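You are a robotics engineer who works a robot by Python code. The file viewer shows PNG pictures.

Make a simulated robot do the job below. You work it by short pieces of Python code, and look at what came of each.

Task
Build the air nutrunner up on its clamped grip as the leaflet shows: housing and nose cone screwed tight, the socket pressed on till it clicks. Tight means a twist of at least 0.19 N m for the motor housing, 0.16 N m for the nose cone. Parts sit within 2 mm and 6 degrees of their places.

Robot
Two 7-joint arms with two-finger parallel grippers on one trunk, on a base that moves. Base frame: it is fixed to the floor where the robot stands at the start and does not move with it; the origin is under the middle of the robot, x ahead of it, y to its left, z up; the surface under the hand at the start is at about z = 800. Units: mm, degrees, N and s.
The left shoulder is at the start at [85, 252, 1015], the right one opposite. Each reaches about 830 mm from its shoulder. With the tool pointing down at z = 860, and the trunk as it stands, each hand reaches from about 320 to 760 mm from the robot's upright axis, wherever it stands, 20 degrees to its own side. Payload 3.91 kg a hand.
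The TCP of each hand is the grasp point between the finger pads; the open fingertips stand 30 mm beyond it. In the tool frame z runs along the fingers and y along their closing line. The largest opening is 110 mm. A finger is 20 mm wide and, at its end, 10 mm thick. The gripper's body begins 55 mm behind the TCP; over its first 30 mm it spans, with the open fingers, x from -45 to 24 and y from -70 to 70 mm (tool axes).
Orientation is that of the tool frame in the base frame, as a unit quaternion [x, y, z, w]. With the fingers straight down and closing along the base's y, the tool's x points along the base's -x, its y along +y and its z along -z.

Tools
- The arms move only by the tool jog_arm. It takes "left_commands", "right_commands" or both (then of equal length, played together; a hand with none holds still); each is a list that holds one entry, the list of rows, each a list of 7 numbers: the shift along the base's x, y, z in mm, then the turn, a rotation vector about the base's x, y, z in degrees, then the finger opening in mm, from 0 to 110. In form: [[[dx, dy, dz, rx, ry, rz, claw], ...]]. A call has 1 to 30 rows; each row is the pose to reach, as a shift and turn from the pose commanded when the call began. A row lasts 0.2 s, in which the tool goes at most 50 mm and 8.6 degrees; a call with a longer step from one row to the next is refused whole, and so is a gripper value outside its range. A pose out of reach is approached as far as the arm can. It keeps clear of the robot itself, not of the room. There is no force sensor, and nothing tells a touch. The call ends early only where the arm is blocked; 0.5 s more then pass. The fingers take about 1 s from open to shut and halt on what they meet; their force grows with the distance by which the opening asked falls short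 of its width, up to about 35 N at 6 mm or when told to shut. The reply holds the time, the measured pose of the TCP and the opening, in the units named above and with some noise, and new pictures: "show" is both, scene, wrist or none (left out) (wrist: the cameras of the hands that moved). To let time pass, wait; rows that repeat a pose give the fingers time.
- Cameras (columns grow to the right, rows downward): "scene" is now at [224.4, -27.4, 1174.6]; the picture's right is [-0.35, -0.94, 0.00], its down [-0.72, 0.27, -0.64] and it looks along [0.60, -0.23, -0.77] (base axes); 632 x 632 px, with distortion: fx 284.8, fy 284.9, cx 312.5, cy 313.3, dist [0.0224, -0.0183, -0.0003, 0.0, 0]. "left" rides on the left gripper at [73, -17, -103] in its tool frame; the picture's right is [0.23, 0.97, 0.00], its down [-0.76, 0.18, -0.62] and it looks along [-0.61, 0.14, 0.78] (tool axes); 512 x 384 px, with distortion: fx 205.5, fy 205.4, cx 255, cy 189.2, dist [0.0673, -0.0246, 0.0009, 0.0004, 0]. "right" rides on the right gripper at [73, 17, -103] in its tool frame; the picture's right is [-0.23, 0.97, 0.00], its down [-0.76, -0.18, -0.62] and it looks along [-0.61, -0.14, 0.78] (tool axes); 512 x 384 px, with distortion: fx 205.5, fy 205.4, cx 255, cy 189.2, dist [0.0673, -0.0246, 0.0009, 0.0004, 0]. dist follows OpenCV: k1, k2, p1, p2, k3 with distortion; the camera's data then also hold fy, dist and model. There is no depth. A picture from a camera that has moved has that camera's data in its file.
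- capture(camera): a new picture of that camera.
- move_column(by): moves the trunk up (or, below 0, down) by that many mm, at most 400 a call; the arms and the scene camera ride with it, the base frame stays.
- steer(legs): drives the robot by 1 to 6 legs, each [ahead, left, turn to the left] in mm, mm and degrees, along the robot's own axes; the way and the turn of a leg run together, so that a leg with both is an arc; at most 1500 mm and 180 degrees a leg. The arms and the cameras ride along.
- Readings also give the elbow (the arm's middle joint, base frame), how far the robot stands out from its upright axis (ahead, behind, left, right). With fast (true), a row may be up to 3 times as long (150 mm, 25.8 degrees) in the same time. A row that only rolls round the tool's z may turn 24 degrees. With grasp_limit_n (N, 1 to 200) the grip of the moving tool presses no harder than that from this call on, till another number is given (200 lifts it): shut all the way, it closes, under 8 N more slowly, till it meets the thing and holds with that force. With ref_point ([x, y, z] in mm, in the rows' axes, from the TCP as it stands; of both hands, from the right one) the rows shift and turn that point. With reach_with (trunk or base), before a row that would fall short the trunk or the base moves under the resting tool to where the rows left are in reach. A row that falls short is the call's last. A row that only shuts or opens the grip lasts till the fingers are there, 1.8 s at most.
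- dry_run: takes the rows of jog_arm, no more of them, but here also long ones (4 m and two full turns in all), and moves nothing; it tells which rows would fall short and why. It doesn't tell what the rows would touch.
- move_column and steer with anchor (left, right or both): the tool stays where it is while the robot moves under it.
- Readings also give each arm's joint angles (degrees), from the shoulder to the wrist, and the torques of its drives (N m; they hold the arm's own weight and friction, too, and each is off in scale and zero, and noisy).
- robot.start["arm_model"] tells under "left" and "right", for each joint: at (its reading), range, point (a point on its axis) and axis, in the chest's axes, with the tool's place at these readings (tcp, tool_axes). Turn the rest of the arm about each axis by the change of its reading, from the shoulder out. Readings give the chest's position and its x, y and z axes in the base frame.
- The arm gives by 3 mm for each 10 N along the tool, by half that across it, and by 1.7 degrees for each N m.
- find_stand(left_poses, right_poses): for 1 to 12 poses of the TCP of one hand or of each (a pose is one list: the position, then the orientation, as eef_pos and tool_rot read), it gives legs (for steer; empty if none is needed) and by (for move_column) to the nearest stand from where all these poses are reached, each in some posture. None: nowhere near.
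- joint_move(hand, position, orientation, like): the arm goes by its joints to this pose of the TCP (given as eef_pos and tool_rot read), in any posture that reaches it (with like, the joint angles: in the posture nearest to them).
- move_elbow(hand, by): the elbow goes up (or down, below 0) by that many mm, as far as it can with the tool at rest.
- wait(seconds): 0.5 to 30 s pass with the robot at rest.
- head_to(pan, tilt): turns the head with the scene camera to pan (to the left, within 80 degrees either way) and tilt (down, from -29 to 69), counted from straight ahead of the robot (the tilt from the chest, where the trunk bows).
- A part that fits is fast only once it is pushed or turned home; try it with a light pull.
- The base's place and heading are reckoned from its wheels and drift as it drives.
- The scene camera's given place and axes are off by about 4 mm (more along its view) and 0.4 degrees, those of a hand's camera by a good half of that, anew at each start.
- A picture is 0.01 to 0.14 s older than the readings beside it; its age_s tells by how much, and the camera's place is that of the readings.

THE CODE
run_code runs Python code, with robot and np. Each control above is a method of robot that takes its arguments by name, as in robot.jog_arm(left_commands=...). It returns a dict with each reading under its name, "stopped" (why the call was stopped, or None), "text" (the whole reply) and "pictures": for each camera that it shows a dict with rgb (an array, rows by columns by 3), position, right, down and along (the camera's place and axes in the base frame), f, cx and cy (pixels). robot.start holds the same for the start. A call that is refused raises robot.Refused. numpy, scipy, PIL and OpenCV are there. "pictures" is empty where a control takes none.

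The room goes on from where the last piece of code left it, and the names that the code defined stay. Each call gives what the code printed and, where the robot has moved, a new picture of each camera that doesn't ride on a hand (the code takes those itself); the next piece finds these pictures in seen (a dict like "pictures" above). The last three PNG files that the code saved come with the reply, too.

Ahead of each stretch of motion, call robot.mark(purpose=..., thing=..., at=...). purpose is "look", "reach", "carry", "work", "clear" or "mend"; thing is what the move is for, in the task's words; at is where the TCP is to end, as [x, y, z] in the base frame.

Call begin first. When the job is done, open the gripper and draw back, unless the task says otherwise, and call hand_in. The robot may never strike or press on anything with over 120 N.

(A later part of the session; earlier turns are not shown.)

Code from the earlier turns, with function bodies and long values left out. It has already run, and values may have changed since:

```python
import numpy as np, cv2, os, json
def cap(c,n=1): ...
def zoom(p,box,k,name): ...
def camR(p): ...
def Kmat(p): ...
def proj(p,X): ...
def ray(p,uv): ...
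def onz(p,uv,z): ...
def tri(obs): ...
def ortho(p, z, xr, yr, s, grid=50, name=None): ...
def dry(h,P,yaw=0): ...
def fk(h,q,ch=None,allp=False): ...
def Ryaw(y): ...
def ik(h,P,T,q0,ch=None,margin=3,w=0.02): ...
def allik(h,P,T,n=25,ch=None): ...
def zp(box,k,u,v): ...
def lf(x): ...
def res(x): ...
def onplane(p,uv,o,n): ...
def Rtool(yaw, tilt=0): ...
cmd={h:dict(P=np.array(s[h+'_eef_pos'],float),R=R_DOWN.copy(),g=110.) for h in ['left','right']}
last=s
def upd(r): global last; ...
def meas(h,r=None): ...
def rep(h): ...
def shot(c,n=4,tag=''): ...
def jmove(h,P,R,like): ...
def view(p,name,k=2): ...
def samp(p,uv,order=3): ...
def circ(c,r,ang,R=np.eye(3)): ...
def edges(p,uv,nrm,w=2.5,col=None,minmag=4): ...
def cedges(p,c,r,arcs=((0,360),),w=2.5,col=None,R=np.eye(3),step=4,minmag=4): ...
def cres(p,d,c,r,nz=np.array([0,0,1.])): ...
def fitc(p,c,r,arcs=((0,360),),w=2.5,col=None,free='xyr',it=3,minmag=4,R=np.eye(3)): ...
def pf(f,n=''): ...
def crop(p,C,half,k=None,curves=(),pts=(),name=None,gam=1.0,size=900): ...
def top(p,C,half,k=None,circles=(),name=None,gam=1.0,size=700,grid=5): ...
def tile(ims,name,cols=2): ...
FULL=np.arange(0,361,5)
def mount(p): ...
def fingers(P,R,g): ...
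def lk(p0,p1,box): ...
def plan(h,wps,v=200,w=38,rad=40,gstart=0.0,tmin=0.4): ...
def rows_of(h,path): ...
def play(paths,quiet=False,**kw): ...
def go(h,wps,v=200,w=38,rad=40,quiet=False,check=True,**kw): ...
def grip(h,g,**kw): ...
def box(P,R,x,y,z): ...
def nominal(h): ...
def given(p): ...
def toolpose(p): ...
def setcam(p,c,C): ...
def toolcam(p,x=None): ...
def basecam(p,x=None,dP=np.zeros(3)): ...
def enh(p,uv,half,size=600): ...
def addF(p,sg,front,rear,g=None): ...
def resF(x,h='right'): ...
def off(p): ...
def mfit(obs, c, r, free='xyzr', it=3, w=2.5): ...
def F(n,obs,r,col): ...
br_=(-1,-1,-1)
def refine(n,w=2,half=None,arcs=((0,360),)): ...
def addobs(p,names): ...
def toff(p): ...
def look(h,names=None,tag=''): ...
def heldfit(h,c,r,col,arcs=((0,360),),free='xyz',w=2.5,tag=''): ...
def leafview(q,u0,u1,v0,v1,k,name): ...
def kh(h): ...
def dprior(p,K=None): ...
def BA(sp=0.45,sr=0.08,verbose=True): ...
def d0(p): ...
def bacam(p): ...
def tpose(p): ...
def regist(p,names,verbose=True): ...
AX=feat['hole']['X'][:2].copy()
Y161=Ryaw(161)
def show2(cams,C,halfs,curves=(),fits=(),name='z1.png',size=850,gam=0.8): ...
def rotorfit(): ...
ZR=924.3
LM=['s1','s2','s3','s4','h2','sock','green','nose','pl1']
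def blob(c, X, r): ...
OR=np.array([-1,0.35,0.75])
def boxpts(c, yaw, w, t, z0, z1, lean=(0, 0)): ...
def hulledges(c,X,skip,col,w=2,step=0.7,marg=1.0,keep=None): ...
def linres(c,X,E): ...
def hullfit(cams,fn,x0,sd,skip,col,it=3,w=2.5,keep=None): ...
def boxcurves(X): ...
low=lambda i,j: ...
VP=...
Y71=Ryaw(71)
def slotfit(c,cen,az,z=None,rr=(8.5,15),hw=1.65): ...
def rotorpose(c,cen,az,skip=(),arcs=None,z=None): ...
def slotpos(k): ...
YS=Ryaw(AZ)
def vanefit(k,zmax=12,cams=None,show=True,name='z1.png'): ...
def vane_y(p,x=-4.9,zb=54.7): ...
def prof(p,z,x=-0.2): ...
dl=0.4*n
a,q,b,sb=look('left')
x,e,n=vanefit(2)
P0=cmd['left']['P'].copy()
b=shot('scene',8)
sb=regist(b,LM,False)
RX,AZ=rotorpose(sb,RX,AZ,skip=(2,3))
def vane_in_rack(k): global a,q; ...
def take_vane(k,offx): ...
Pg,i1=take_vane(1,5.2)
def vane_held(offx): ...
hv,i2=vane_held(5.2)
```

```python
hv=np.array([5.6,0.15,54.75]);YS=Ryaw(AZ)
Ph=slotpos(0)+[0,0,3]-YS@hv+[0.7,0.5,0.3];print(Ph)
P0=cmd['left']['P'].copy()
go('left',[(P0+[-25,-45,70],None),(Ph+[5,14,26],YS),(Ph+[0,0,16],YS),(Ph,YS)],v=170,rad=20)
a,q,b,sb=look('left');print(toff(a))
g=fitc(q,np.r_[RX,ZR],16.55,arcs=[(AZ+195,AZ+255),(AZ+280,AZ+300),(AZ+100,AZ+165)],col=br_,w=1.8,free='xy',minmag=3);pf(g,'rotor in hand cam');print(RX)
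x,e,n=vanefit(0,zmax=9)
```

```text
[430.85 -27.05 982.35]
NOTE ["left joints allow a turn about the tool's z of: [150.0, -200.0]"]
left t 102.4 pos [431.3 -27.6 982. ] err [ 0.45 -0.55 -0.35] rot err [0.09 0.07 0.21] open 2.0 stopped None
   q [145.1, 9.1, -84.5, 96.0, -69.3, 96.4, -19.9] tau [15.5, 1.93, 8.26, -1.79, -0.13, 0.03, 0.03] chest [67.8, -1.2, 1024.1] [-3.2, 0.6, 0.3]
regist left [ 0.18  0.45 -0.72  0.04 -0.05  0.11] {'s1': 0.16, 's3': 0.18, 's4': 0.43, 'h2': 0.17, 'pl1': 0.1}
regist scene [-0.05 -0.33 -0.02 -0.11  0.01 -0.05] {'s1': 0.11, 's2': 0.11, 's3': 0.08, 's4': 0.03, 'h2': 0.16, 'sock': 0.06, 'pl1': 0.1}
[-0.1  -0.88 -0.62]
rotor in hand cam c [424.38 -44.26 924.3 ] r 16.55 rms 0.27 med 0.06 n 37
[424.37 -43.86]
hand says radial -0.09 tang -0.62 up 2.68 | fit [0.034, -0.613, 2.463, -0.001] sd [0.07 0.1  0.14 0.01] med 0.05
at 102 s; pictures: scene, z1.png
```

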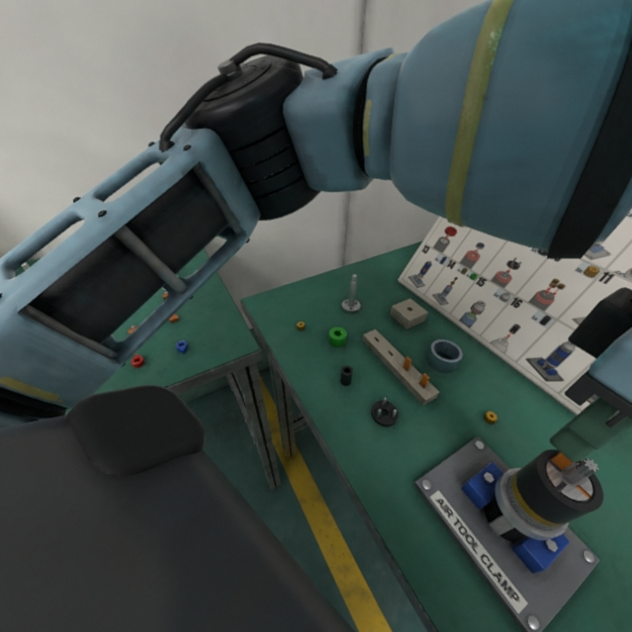

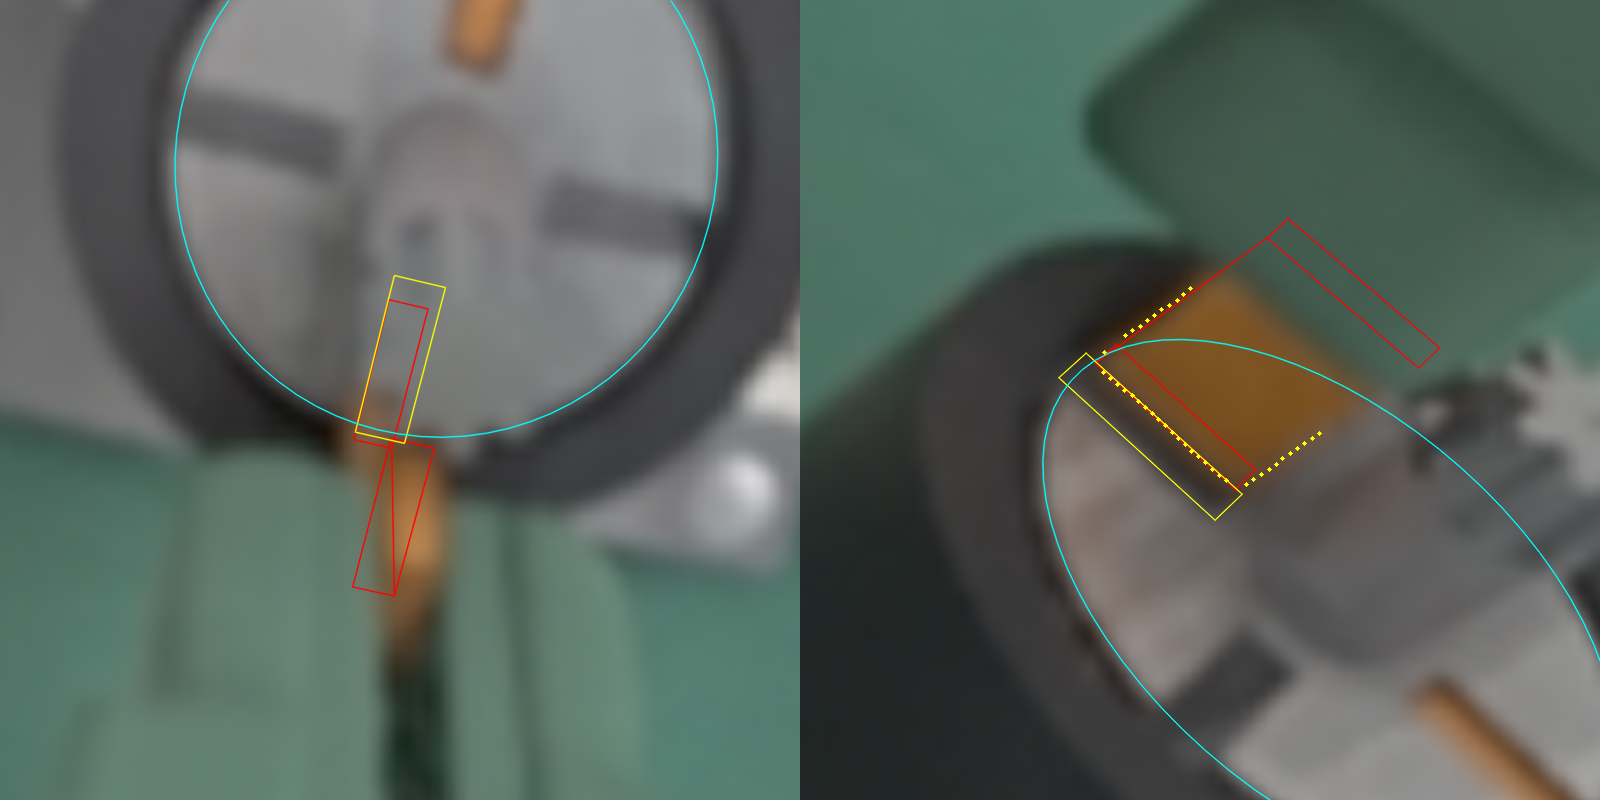

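```python
def insert_vane(k,dl,up):
    global a,q,b,sb
    z0=tpose(a)[0][2];P0=cmd['left']['P'].copy();t0=np.array(last['left_joint torques'])
    go('left',[(P0+dl+[0,0,-(up-1.2)],None),(P0+dl+[0,0,-up-3],None)],v=6,rad=0.5,quiet=True)
    a,q,b,sb=look('left');dz=z0-tpose(a)[0][2]
    print('went down %.2f of %.2f'%(dz,up+3),'dtau',(np.array(last['left_joint torques'])-t0).round(2),toff(a))
    x,e,n=vanefit(k,zmax=12)
    return dz>up+2.2
ok=insert_vane(0,np.array([-0.5,0,0]),2.5);print(ok)
```

```text
NOTE ["left joints allow a turn about the tool's z of: [150.0, -200.0]"]
regist left [-0.04  0.55 -0.82  0.02 -0.02  0.07] {'s1': 0.14, 's4': 0.22, 'h2': 0.2, 'pl1': 0.09}
regist scene [ 0.01 -0.38 -0.1  -0.09  0.   -0.06] {'s1': 0.09, 's2': 0.07, 's3': 0.05, 's4': 0.02, 'h2': 0.09, 'sock': 0.07, 'pl1': 0.05}
went down 5.34 of 5.50 dtau [-0.03 -0.76  0.3   0.19  0.09  0.07  0.09] [-0.3  -0.14 -0.46]
hand says radial 0.37 tang 0.22 up -2.66 | fit [0.465, 0.224, -2.664, 0.004] sd [0.11 0.1  2.   0.01] med 0.10
True
at 104 s; pictures: scene, z1.png
```

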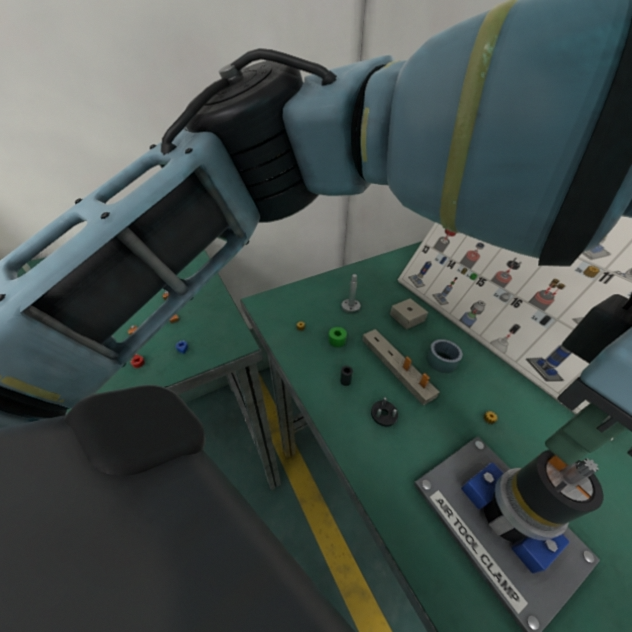

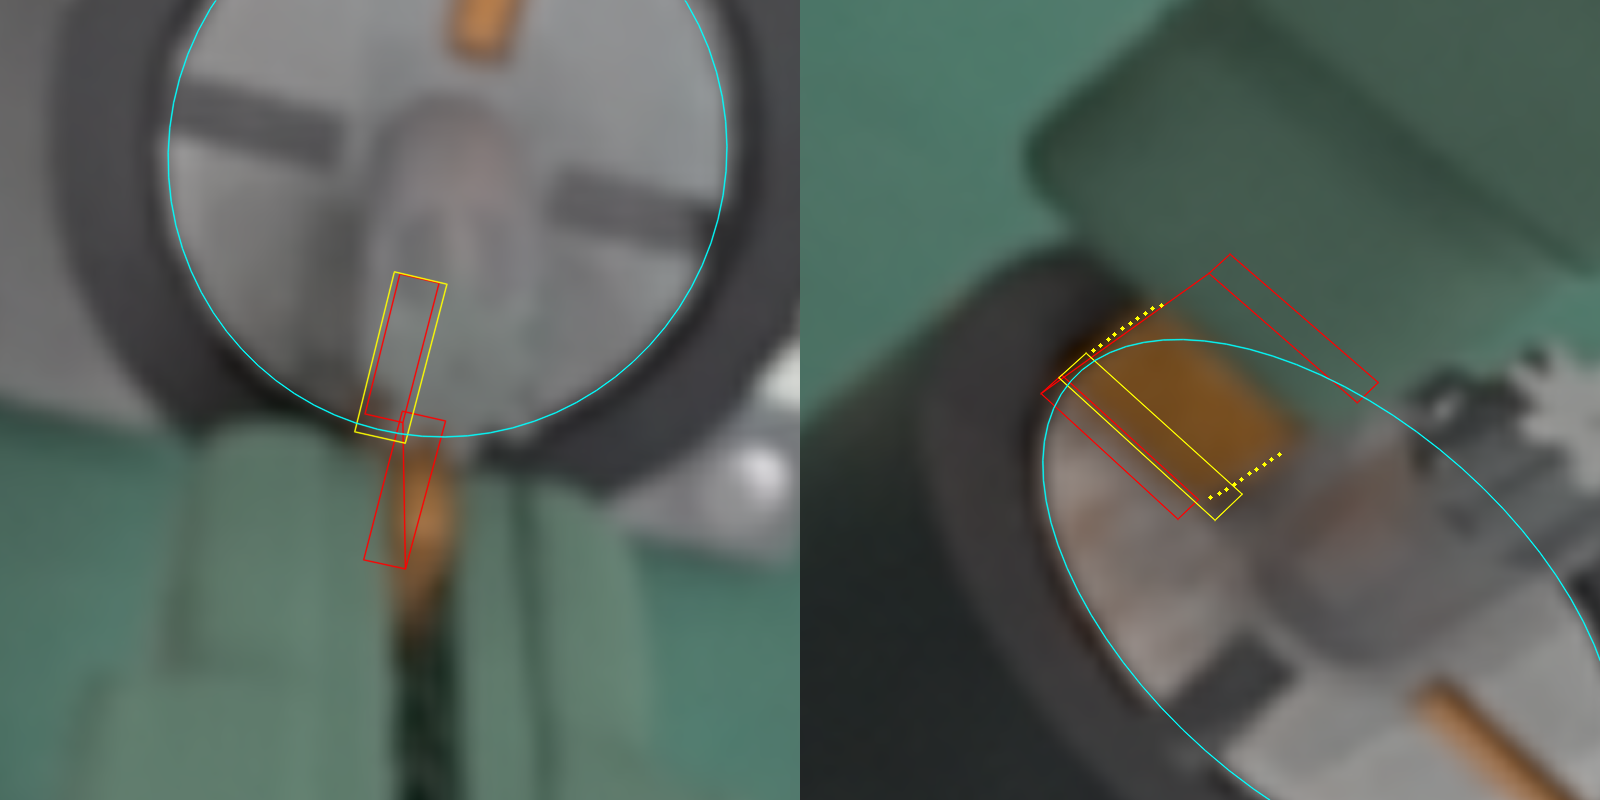

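```python
def finish_vane(name,nxt,Rn,g=14):
    P0=cmd['left']['P'].copy();R_=cmd['left']['R']
    go('left',[(P0+[0,0,-19.7],None)],v=25,quiet=True)
    robot.mark(purpose='clear',thing=name,at=np.round(nxt,1).tolist())
    P0=cmd['left']['P'].copy()
    play({'left':[(P0,R_,12),(P0,R_,12)]+[(P,R,14 if P[1]<20 else g) for P,R,_ in plan('left',[(P0+[0,0,45],None),(nxt+[-10,-20,52],Rn),(nxt,Rn)],v=200,rad=20)]})
finish_vane('second vane',VP[2]-5.2*Y71[:,0]+[1,1,38],Y71)
b=shot('scene',8);sb=regist(b,LM,False);i0=top(sb,np.r_[AX,ZR],28,size=500)
RX,AZ=rotorpose(sb,RX,AZ,skip=(0,2,3));print(RX,AZ)
robot.mark(purpose='reach',thing='third vane',at=(VP[2]-5.2*Y71[:,0]+[0,0,20]).round(1).tolist())
Pg,i1=take_vane(2,5.2)
robot.mark(purpose='carry',thing='third vane',at=(slotpos(1)-5.2*Y161[:,0]+[0,0,32]).round(1).tolist())
go('left',[(Pg+[0,0,45],None)],v=50)
hv,i2=vane_held(5.2)
tile([i0,i1,i2],'z1.png',3)
```

```text
NOTE ["left joints allow a turn about the tool's z of: [150.0, -200.0]"]
NOTE ["left joints allow a turn about the tool's z of: [130.0, -230.0]"]
left t 108.5 pos [529.7 138.6 876.1] err [ 0.36 -0.92 -0.6 ] rot err [0.12 0.23 0.2 ] open 14.0 stopped None
   q [132.5, 32.9, -90.7, 99.0, -83.2, 92.4, -42.6] tau [17.53, -0.25, 9.2, -0.46, -0.09, 0.04, 0.07] chest [69.2, -0.5, 1024.5] [-3.2, 0.6, 0.3]
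rotor [424.28 -43.96 924.3 ] r 16.58 med 0.05 n 69 slots(off,width) [[nan, nan], [-0.1, 3.55], [nan, nan], [nan, nan]]
[424.28 -43.96] 70.47174196702349
regist left [-0.04  0.02  0.03  0.    0.    0.  ] {'sock': 0.0}
vane [526.74 133.29 838.67  71.58] vs [526.65 133.6  838.7 ] [0.04 0.18 0.2  0.51] 0.09793333910080453 toff [-0.67 -1.03 -0.16]
NOTE ["left joints allow a turn about the tool's z of: [130.0, -210.0]"]
NOTE ["left joints allow a turn about the tool's z of: [130.0, -210.0]"]
opening 2.3
NOTE ["left joints allow a turn about the tool's z of: [130.0, -220.0]"]
left t 112.4 pos [530.  140.4 904.6] err [0.89 1.17 0.74] rot err [0.09 0.07 0.2 ] open 2.3 stopped None
   q [135.2, 32.5, -89.9, 97.9, -80.7, 94.4, -43.1] tau [17.8, -0.97, 9.07, -1.08, 0.01, 0.15, -0.01] chest [69.2, -0.5, 1024.6] [-3.2, 0.6, 0.3]
held [ 5.49 -0.05 54.75] [0.22 0.07 0.4 ] 0.1391365604326224
at 112 s; pictures: scene, z1.png
```

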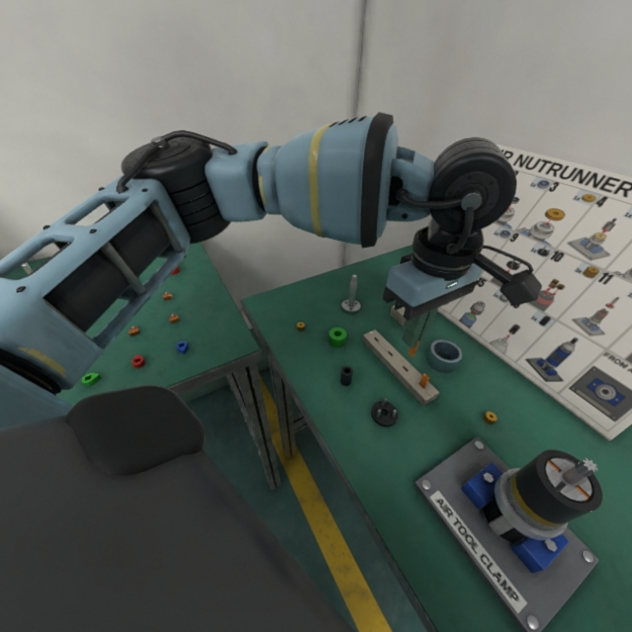

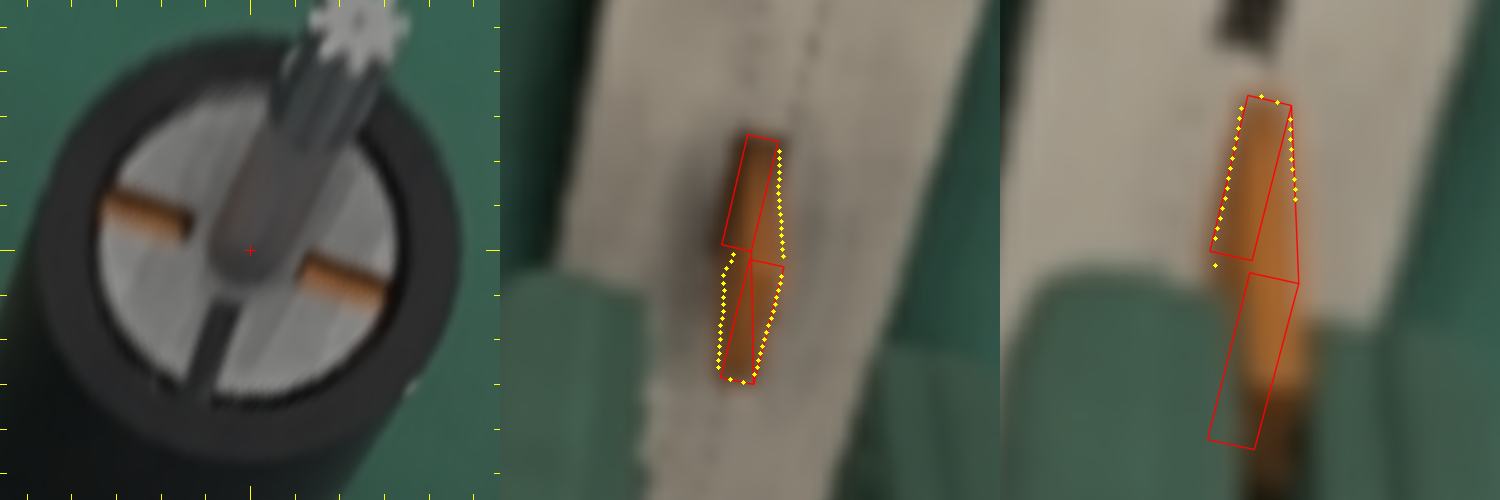

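```python
AZ=70.8;hv=np.array([5.45,0.05,54.75]);YS=Ryaw(AZ+90)
Ph=slotpos(1)+[0,0,3]-YS@hv+[0.4,0.7,0.4];print(Ph)
P0=cmd['left']['P'].copy()
go('left',[(P0+[-35,-45,70],Ryaw(100)),(Ph+[0,22,36],YS),(Ph+[0,0,18],YS),(Ph,YS)],v=170,w=40,rad=20)
a,q,b,sb=look('left');print(toff(a))
g=fitc(q,np.r_[RX,ZR],16.55,arcs=[(AZ+195,AZ+255),(AZ+285,AZ+345),(AZ+15,AZ+45),(AZ+140,AZ+165)],col=br_,w=1.8,free='xy',minmag=3);pf(g,'rotor in hand cam');print(RX)
x,e,n=vanefit(1,zmax=14)
```

```text
[408.5  -37.57 982.45]
NOTE ["left joints allow a turn about the tool's z of: [250.0, -110.0]"]
left t 115.9 pos [408.9 -37.  981.7] err [ 0.4   0.57 -0.75] rot err [ 0.02  0.11 -0.14] open 2.3 stopped None
   q [151.8, 8.2, -89.8, 98.6, -63.4, 90.0, 71.1] tau [15.35, 2.3, 8.43, -2.44, -0.04, 0.09, 0.13] chest [70.0, -0.0, 1022.3] [-3.2, 0.6, 0.3]
regist left [-0.32 -0.38 -1.1   0.12 -0.03  0.05] {'s1': 0.15, 's2': 0.18, 'sock': 0.07, 'nose': 0.36}
regist scene [ 0.01 -0.39 -0.09 -0.1   0.01 -0.06] {'s1': 0.02, 's2': 0.11, 's3': 0.1, 'h2': 0.09, 'sock': 0.02, 'green': 0.08, 'pl1': 0.1}
[-0.37 -0.73 -0.91]
rotor in hand cam c [424.59 -44.42 924.3 ] r 16.55 rms 0.15 med 0.10 n 45
[424.28 -43.96]
hand says radial -0.04 tang -0.01 up 2.49 | fit [-3.106, -0.146, -2.09, -0.001] sd [1.46 0.21 1.97 0.01] med 0.10
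at 116 s; pictures: scene, z1.png
```

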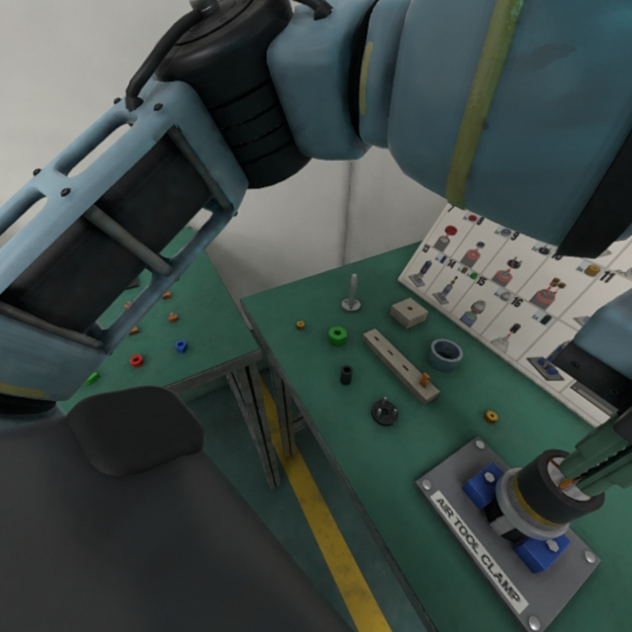

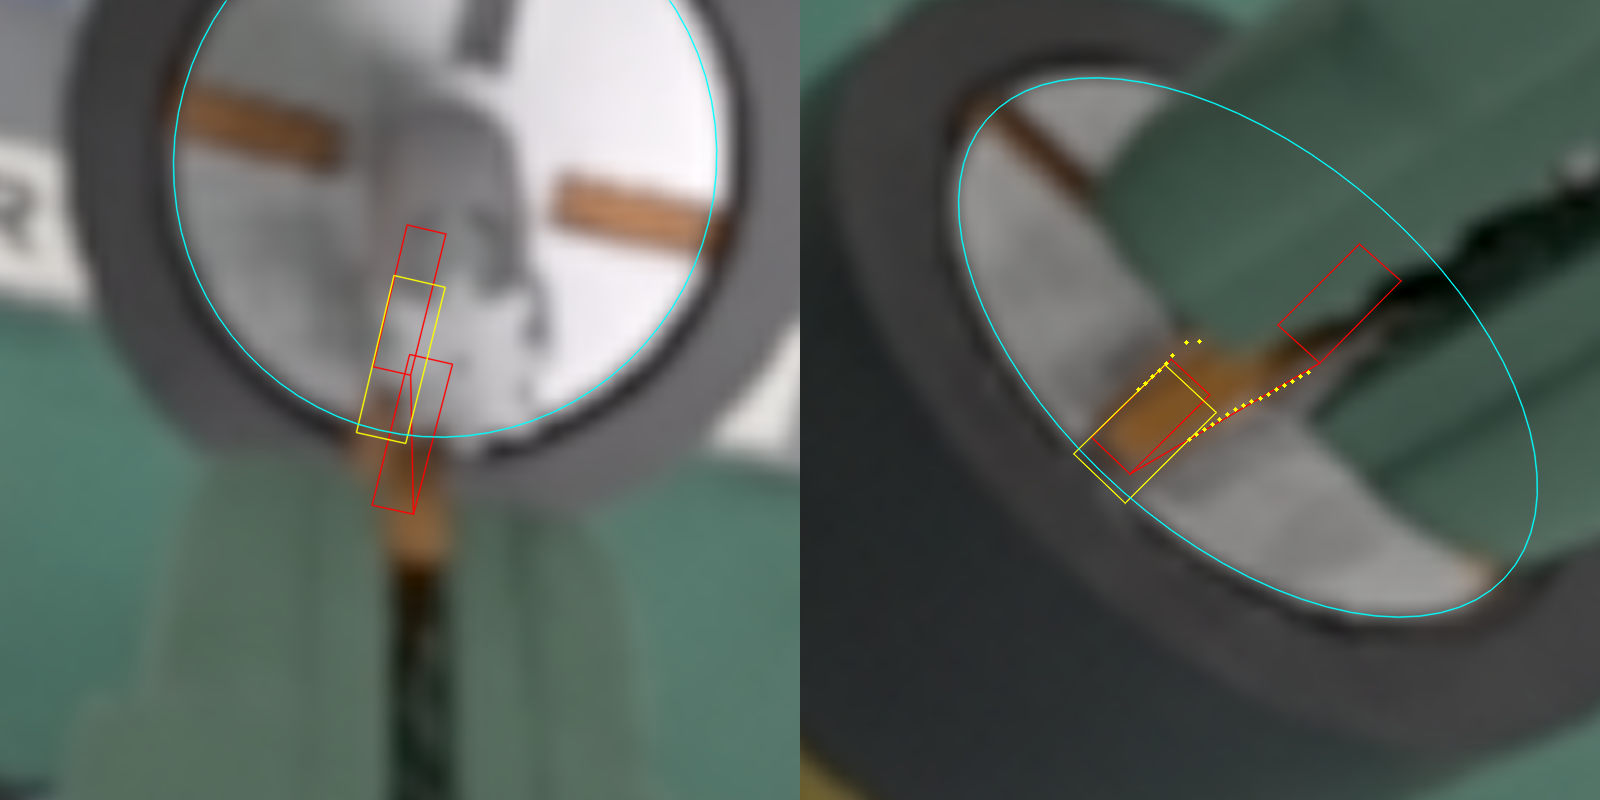

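```python
def vanefit(k,zmax=12,cams=None,show=True,name='z1.png',sd=(1.5,0.1,2,0.015)):
    az=AZ+90*k;e=np.array([np.cos(np.radians(az)),np.sin(np.radians(az)),0]);n=np.array([-e[1],e[0],0])
    P,R=tpose(a);f0=P+R@hv;s0=slotpos(k);d=f0-s0
    def fn(x):
        foot=s0+x[0]*e+x[1]*n+[0,0,x[2]]
        return boxpts((foot-20*x[3]*e)[:2],az,9.4,2.5,foot[2],foot[2]+20,(x[3],0))
    cams=cams or [sb]
    x,E,sd,md=hullfit(cams,fn,[d@e,d@n,d[2],0],sd,lambda i,j:i<4 and j<4,OR,w=1.8,keep=lambda X:ZR+0.5<X[2]<f0[2]+zmax)
    print('hand says radial %.2f tang %.2f up %.2f | fit'%(d@e,d@n,d[2]),x.round(3).tolist(),'sd',sd,'med %.2f'%md)
    if show:
        sl=np.array([s0+a_*5.3*e+b_*1.65*n for a_,b_ in((1,1),(1,-1),(-1,-1),(-1,1),(1,1))])
        tile([crop(c,s0+[0,0,6],32,size=800,gam=0.75,curves=[boxcurves(fn(x))[0],sl,circ(np.r_[RX,ZR],16.5,FULL)],pts=[np.concatenate([ee for _,_,ee in E[0]])] if c is cams[0] and E[0] else []) for c in(q,sb)],name)
    return x,e,n
x,e,n=vanefit(1,zmax=14,sd=(0.6,0.6,0.1,0.002))
```

```text
hand says radial -0.04 tang -0.01 up 2.49 | fit [0.17, -0.69, 2.481, -0.0] sd [0.17 0.04 0.1  0.  ] med 0.07
at 116 s; pictures: z1.png
```

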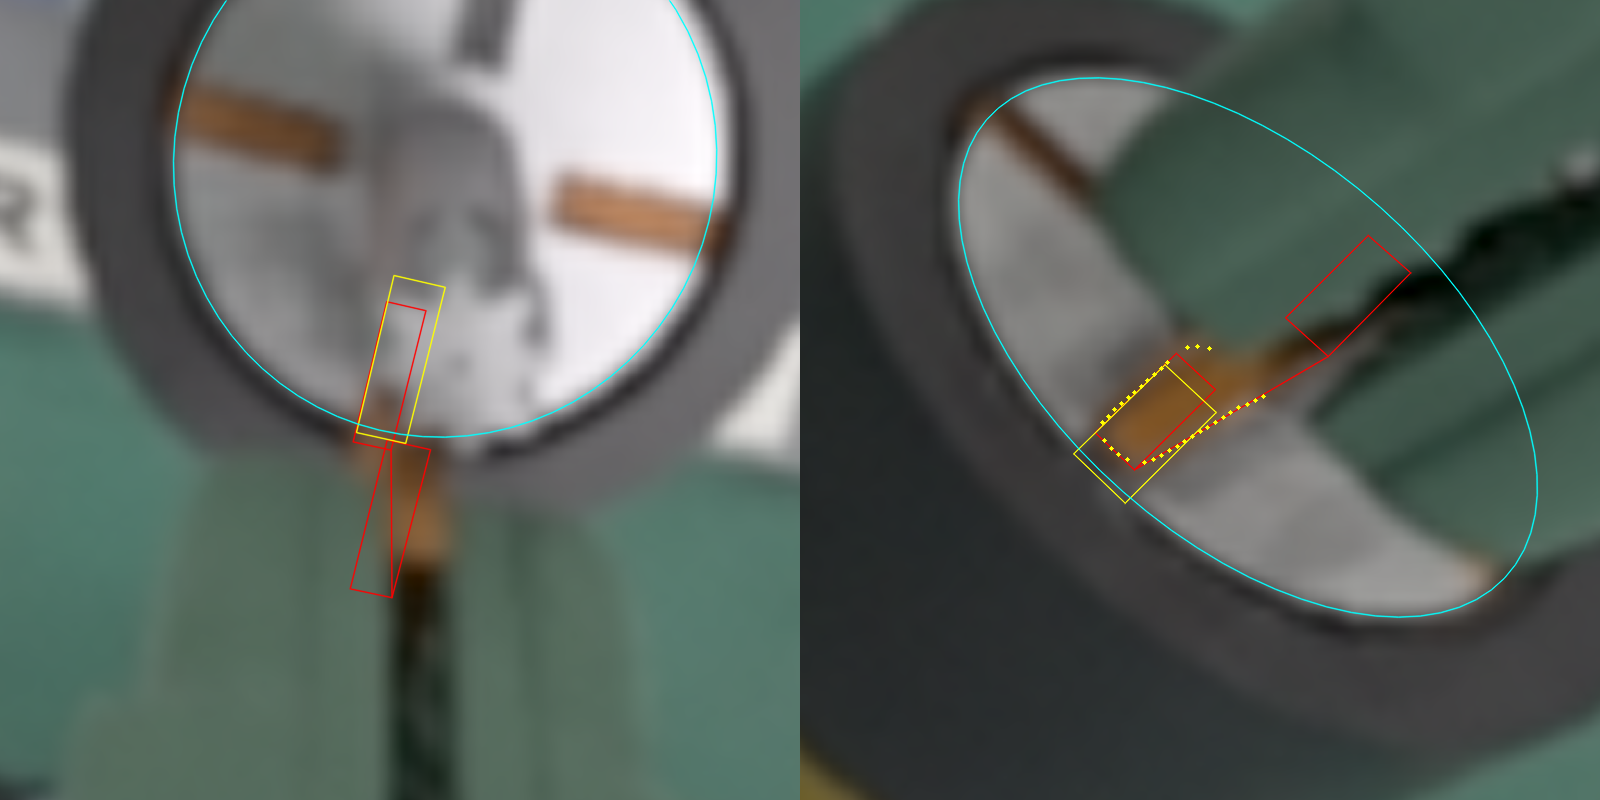

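```python
def insert_vane(k,dl,up,sd=(0.6,0.6,0.1,0.002)):
    global a,q,b,sb
    z0=tpose(a)[0][2];P0=cmd['left']['P'].copy();t0=np.array(last['left_joint torques'])
    go('left',[(P0+dl+[0,0,-(up-1.2)],None),(P0+dl+[0,0,-up-3],None)],v=6,rad=0.5,quiet=True)
    a,q,b,sb=look('left');dz=z0-tpose(a)[0][2]
    print('went down %.2f of %.2f'%(dz,up+3),'dtau',(np.array(last['left_joint torques'])-t0).round(2),toff(a))
    x,e,n=vanefit(k,zmax=14,sd=sd)
    return dz>up+2.2
ok=insert_vane(1,np.array([0.05,-0.6,0]),2.5);print(ok)
```

```text
NOTE ["left joints allow a turn about the tool's z of: [250.0, -110.0]"]
regist left [-0.21 -0.22 -0.9   0.09 -0.01  0.02] {'s1': 0.11, 's2': 0.2, 's3': 0.16, 'sock': 0.14, 'nose': 0.5}
regist scene [-0.01 -0.31 -0.09 -0.1   0.01 -0.06] {'s1': 0.01, 's2': 0.12, 's3': 0.08, 'h2': 0.1, 'sock': 0.04, 'green': 0.09, 'pl1': 0.09}
went down 5.57 of 5.50 dtau [-0.37 -0.2  -0.43 -0.42 -0.02  0.04 -0.07] [-0.43 -0.75 -0.98]
hand says radial -0.23 tang 0.60 up -3.08 | fit [-0.291, 0.1, -3.079, 0.0] sd [0.6  0.11 0.1  0.  ] med 0.09
True
at 118 s; pictures: scene, z1.png
```

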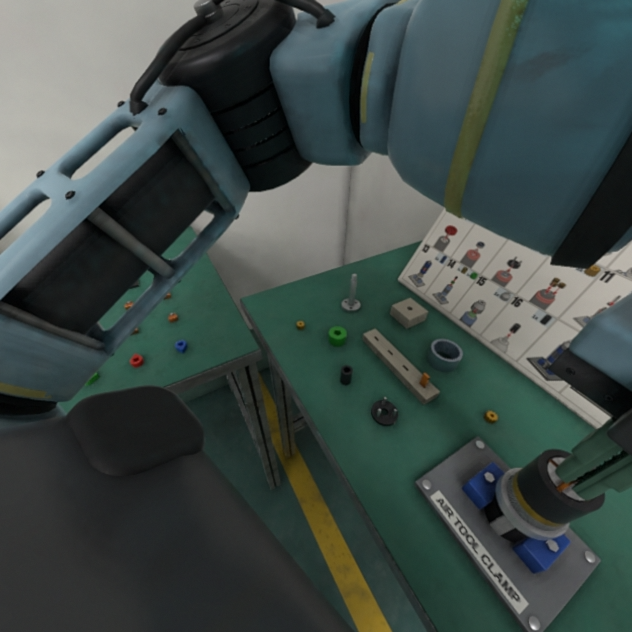

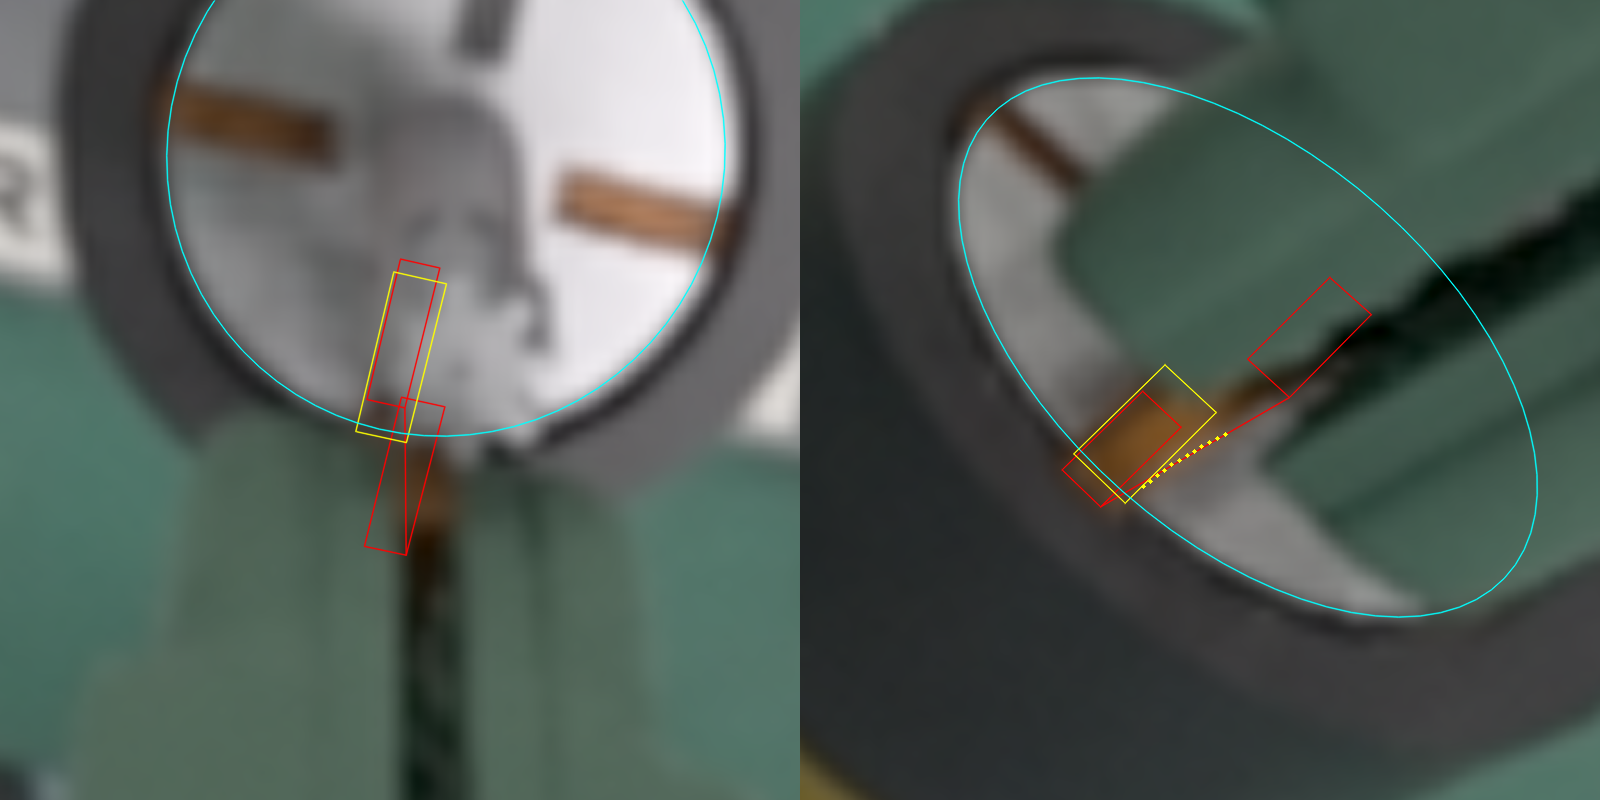

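```python
P0=cmd['left']['P'].copy();R_=cmd['left']['R']
go('left',[(P0+[0,0,-19.5],None)],v=25,quiet=True)
nxt=VP[3]-5.2*Y71[:,0]+[1,1,38]
robot.mark(purpose='clear',thing='third vane',at=np.round(nxt,1).tolist())
P0=cmd['left']['P'].copy()
play({'left':[(P0,R_,12),(P0,R_,12)]+[(P,R,14) for P,R,_ in plan('left',[(P0+[0,0,48],None),(nxt+[-10,-15,60],Y71),(nxt,Y71)],v=200,w=40,rad=20)]})
b=shot('scene',8);sb=regist(b,LM,False);i0=top(sb,np.r_[AX,ZR],28,size=500)
print(rotorpose(sb,RX,AZ,skip=(0,2,3)))
robot.mark(purpose='reach',thing='fourth vane',at=(VP[3]-5.2*Y71[:,0]+[0,0,20]).round(1).tolist())
Pg,i1=take_vane(3,5.2)
robot.mark(purpose='carry',thing='fourth vane',at=(slotpos(3)+5.2*Y161[:,0]+[0,0,32]).round(1).tolist())
go('left',[(Pg+[0,0,45],None)],v=50)
hv,i2=vane_held(5.2)
tile([i0,i1,i2],'z1.png',3)
```

```text
NOTE ["left joints allow a turn about the tool's z of: [250.0, -110.0]"]
NOTE ["left joints allow a turn about the tool's z of: [130.0, -210.0]"]
left t 123.6 pos [517.8 106.2 875.8] err [ 0.26  0.53 -0.9 ] rot err [-0.16  0.03  0.04] open 14.1 stopped None
   q [131.4, 28.9, -88.7, 99.7, -83.9, 93.3, -37.9] tau [17.71, -0.52, 9.12, -0.05, -0.02, 0.08, 0.13] chest [69.1, -0.4, 1023.9] [-3.2, 0.6, 0.3]
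rotor [424.36 -43.88 924.3 ] r 16.60 med 0.06 n 69 slots(off,width) [[nan, nan], [0.06, 3.96], [nan, nan], [nan, nan]]
(array([424.36, -43.88]), np.float64(71.07178604471083))
regist left [ 0.01 -0.35 -0.39 -0.05 -0.01  0.01] {'sock': 0.05}
vane [515.19  98.77 838.67  71.71] vs [514.85  99.75 838.7 ] [0.05 0.19 0.2  0.55] 0.07532062364172926 toff [-0.24 -0.57 -0.52]
NOTE ["left joints allow a turn about the tool's z of: [130.0, -210.0]"]
NOTE ["left joints allow a turn about the tool's z of: [130.0, -210.0]"]
opening 2.2
NOTE ["left joints allow a turn about the tool's z of: [130.0, -210.0]"]
left t 128.0 pos [517.  103.7 904.5] err [-0.12 -0.56  0.28] rot err [-0.09 -0.07  0.04] open 2.2 stopped None
   q [133.4, 28.3, -86.6, 98.6, -81.7, 96.1, -38.0] tau [18.19, -0.28, 8.93, -0.71, -0.04, 0.23, 0.14] chest [69.1, -0.4, 1023.9] [-3.2, 0.6, 0.3]
held [ 4.48  0.11 54.7 ] [0.23 0.07 0.4 ] 0.16054018943596257
at 128 s; pictures: scene, z1.png
```

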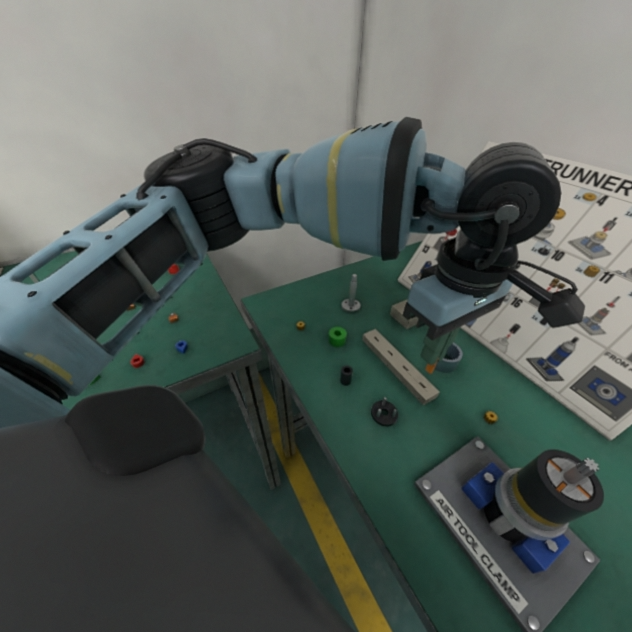

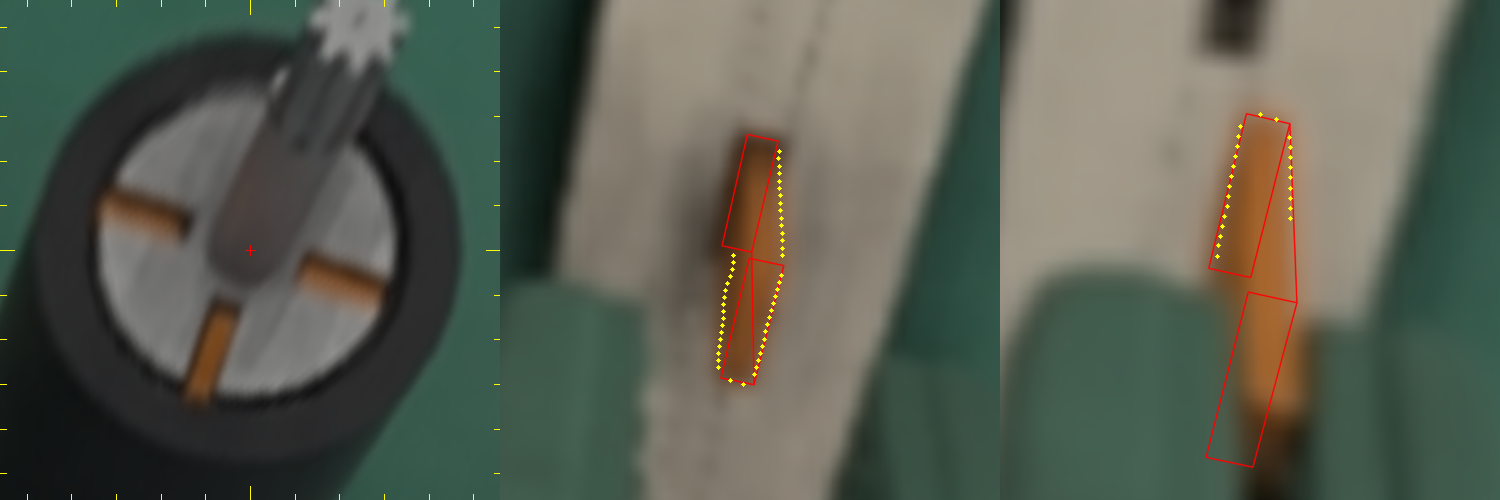

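```python
AZ=70.9;RX=np.array([424.33,-43.92]);hv=np.array([4.5,0.1,54.7]);YS=Ryaw(AZ-90)
Ph=slotpos(3)+[0,0,3]-YS@hv+[0.4,0.5,0.5];print(Ph)
P0=cmd['left']['P'].copy()
go('left',[(P0+[-20,-40,70],Ryaw(45)),(Ph+[12,14,36],YS),(Ph+[0,0,18],YS),(Ph,YS)],v=170,w=40,rad=20)
a,q,b,sb=look('left');print(toff(a))
g=fitc(q,np.r_[RX,ZR],16.55,arcs=[(AZ+15,AZ+75),(AZ+105,AZ+165),(AZ+195,AZ+225),(AZ+320,AZ+345)],col=br_,w=1.8,free='xy',minmag=3);pf(g,'rotor in hand cam');print(RX)
x,e,n=vanefit(3,zmax=14,cams=[q],sd=(0.05,0.05,0.05,0.001))
print('rotor offset e,n',(g['c'][:2]-RX)@e[:2],(g['c'][:2]-RX)@n[:2],e,n)
```

```text
[440.01 -48.82 982.5 ]
NOTE ["left joints allow a turn about the tool's z of: [60.0, -290.0]"]
left t 131.4 pos [440.  -49.1 982.8] err [-0.01 -0.28  0.3 ] rot err [ 0.    0.   -0.01] open 2.2 stopped None
   q [142.8, 5.1, -81.6, 90.9, -72.1, 99.3, -110.5] tau [16.1, 2.02, 8.82, -1.42, 0.0, 0.09, 0.08] chest [70.2, 0.5, 1020.1] [-3.2, 0.6, 0.3]
regist left [ 0.01  0.46 -1.24 -0.   -0.02  0.01] {'s1': 0.1, 's2': 0.18, 's3': 0.2, 'h2': 0.27, 'sock': 0.22, 'green': 0.25, 'pl1': 0.11}
regist scene [-0.17 -0.65  0.02 -0.07  0.   -0.04] {'s1': 0.06, 's2': 0.06, 's3': 0.18, 'h2': 0.07, 'sock': 0.16, 'green': 0.08, 'pl1': 0.06}
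[-0.54 -0.12 -0.86]
rotor in hand cam c [424.55 -43.92 924.3 ] r 16.55 rms 0.15 med 0.10 n 45
[424.33 -43.92]
hand says radial -0.31 tang 0.25 up 2.64 | fit [-0.305, 0.238, 2.641, -0.0] sd [0.05 0.05 0.05 0.  ] med 0.93
rotor offset e,n 0.20921853763187737 0.0731063575180879 [ 0.94 -0.33  0.  ] [0.33 0.94 0.  ]
at 131 s; pictures: scene, z1.png
```

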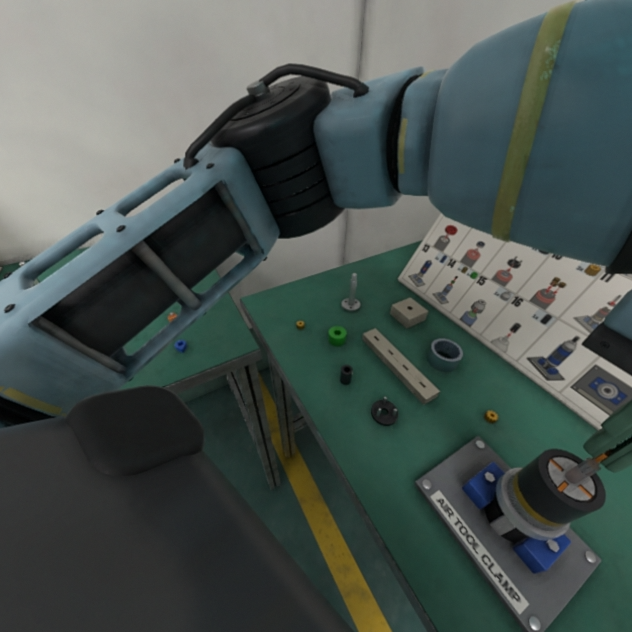

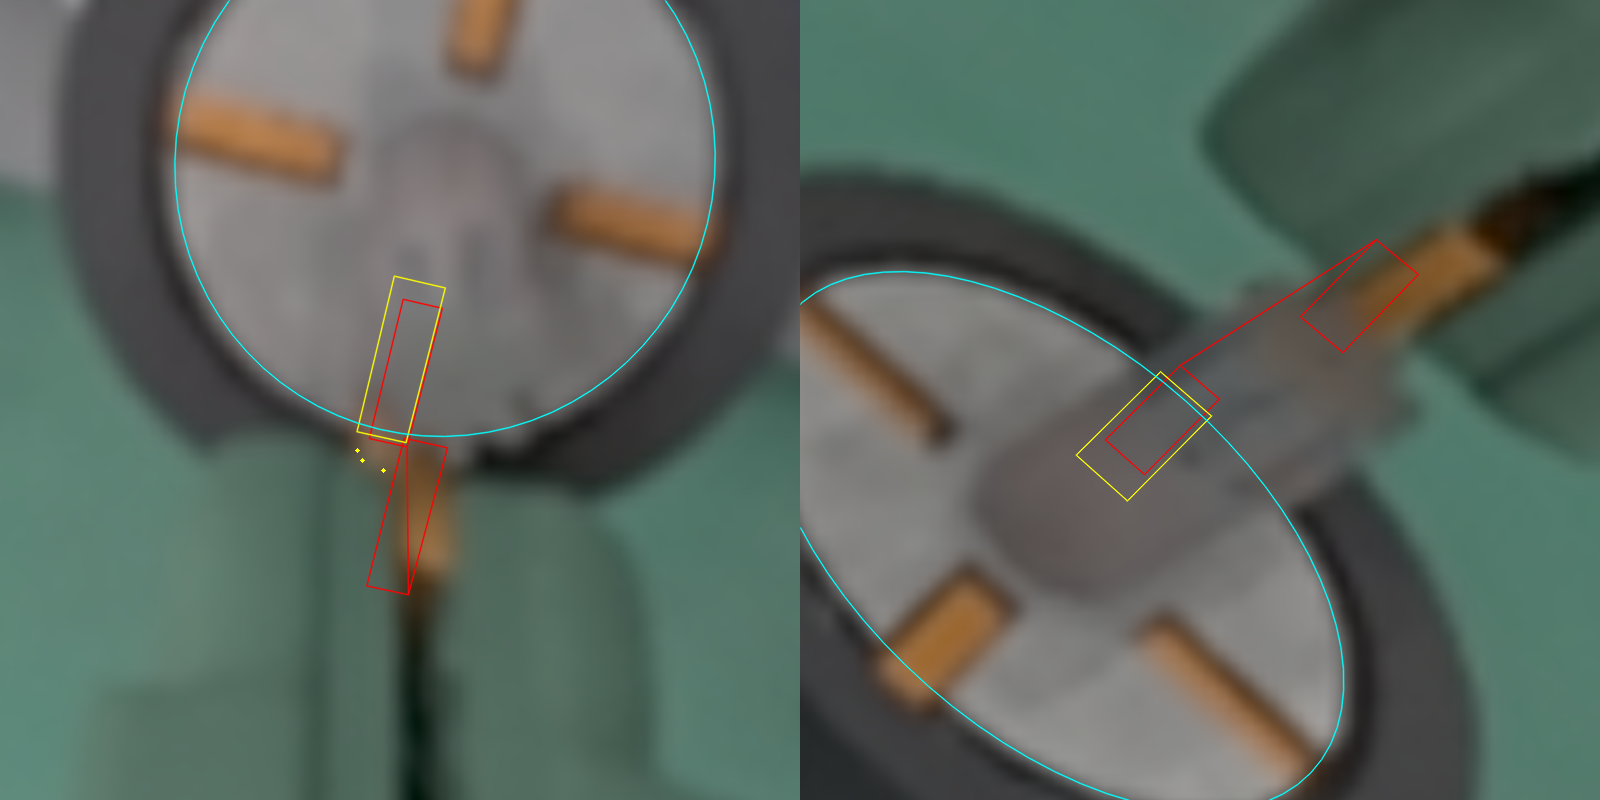

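```python
z0=tpose(a)[0][2];P0=cmd['left']['P'].copy();t0=np.array(last['left_joint torques']);dl=np.array([0.5,-0.4,0]);up=2.6
go('left',[(P0+dl+[0,0,-(up-1.2)],None),(P0+dl+[0,0,-up-3],None)],v=6,rad=0.5,quiet=True)
a,q,b,sb=look('left');dz=z0-tpose(a)[0][2]
print('went down %.2f of %.2f'%(dz,up+3),'dtau',(np.array(last['left_joint torques'])-t0).round(2),toff(a))
x,e,n=vanefit(3,zmax=24,cams=[q],sd=(0.05,0.05,0.05,0.001))
```

```text
NOTE ["left joints allow a turn about the tool's z of: [60.0, -290.0]"]
regist left [-0.23  0.48 -0.97 -0.01  0.03 -0.15] {'s1': 0.11, 's2': 0.32, 's3': 0.14, 'h2': 0.3, 'sock': 0.06, 'pl1': 0.15}
regist scene [-0.15 -0.53  0.1  -0.08 -0.   -0.05] {'s1': 0.09, 's2': 0.06, 's3': 0.13, 'h2': 0.06, 'sock': 0.19, 'green': 0.08, 'pl1': 0.03}
went down 4.88 of 5.60 dtau [ 0.18 -0.6  -0.13  0.13  0.02  0.05  0.  ] [-0.34 -0.04 -0.14]
hand says radial 0.46 tang 0.16 up -2.23 | fit [0.467, 0.146, -2.235, -0.0] sd [0.05 0.05 0.05 0.  ] med 0.79
at 133 s; pictures: scene, z1.png
```

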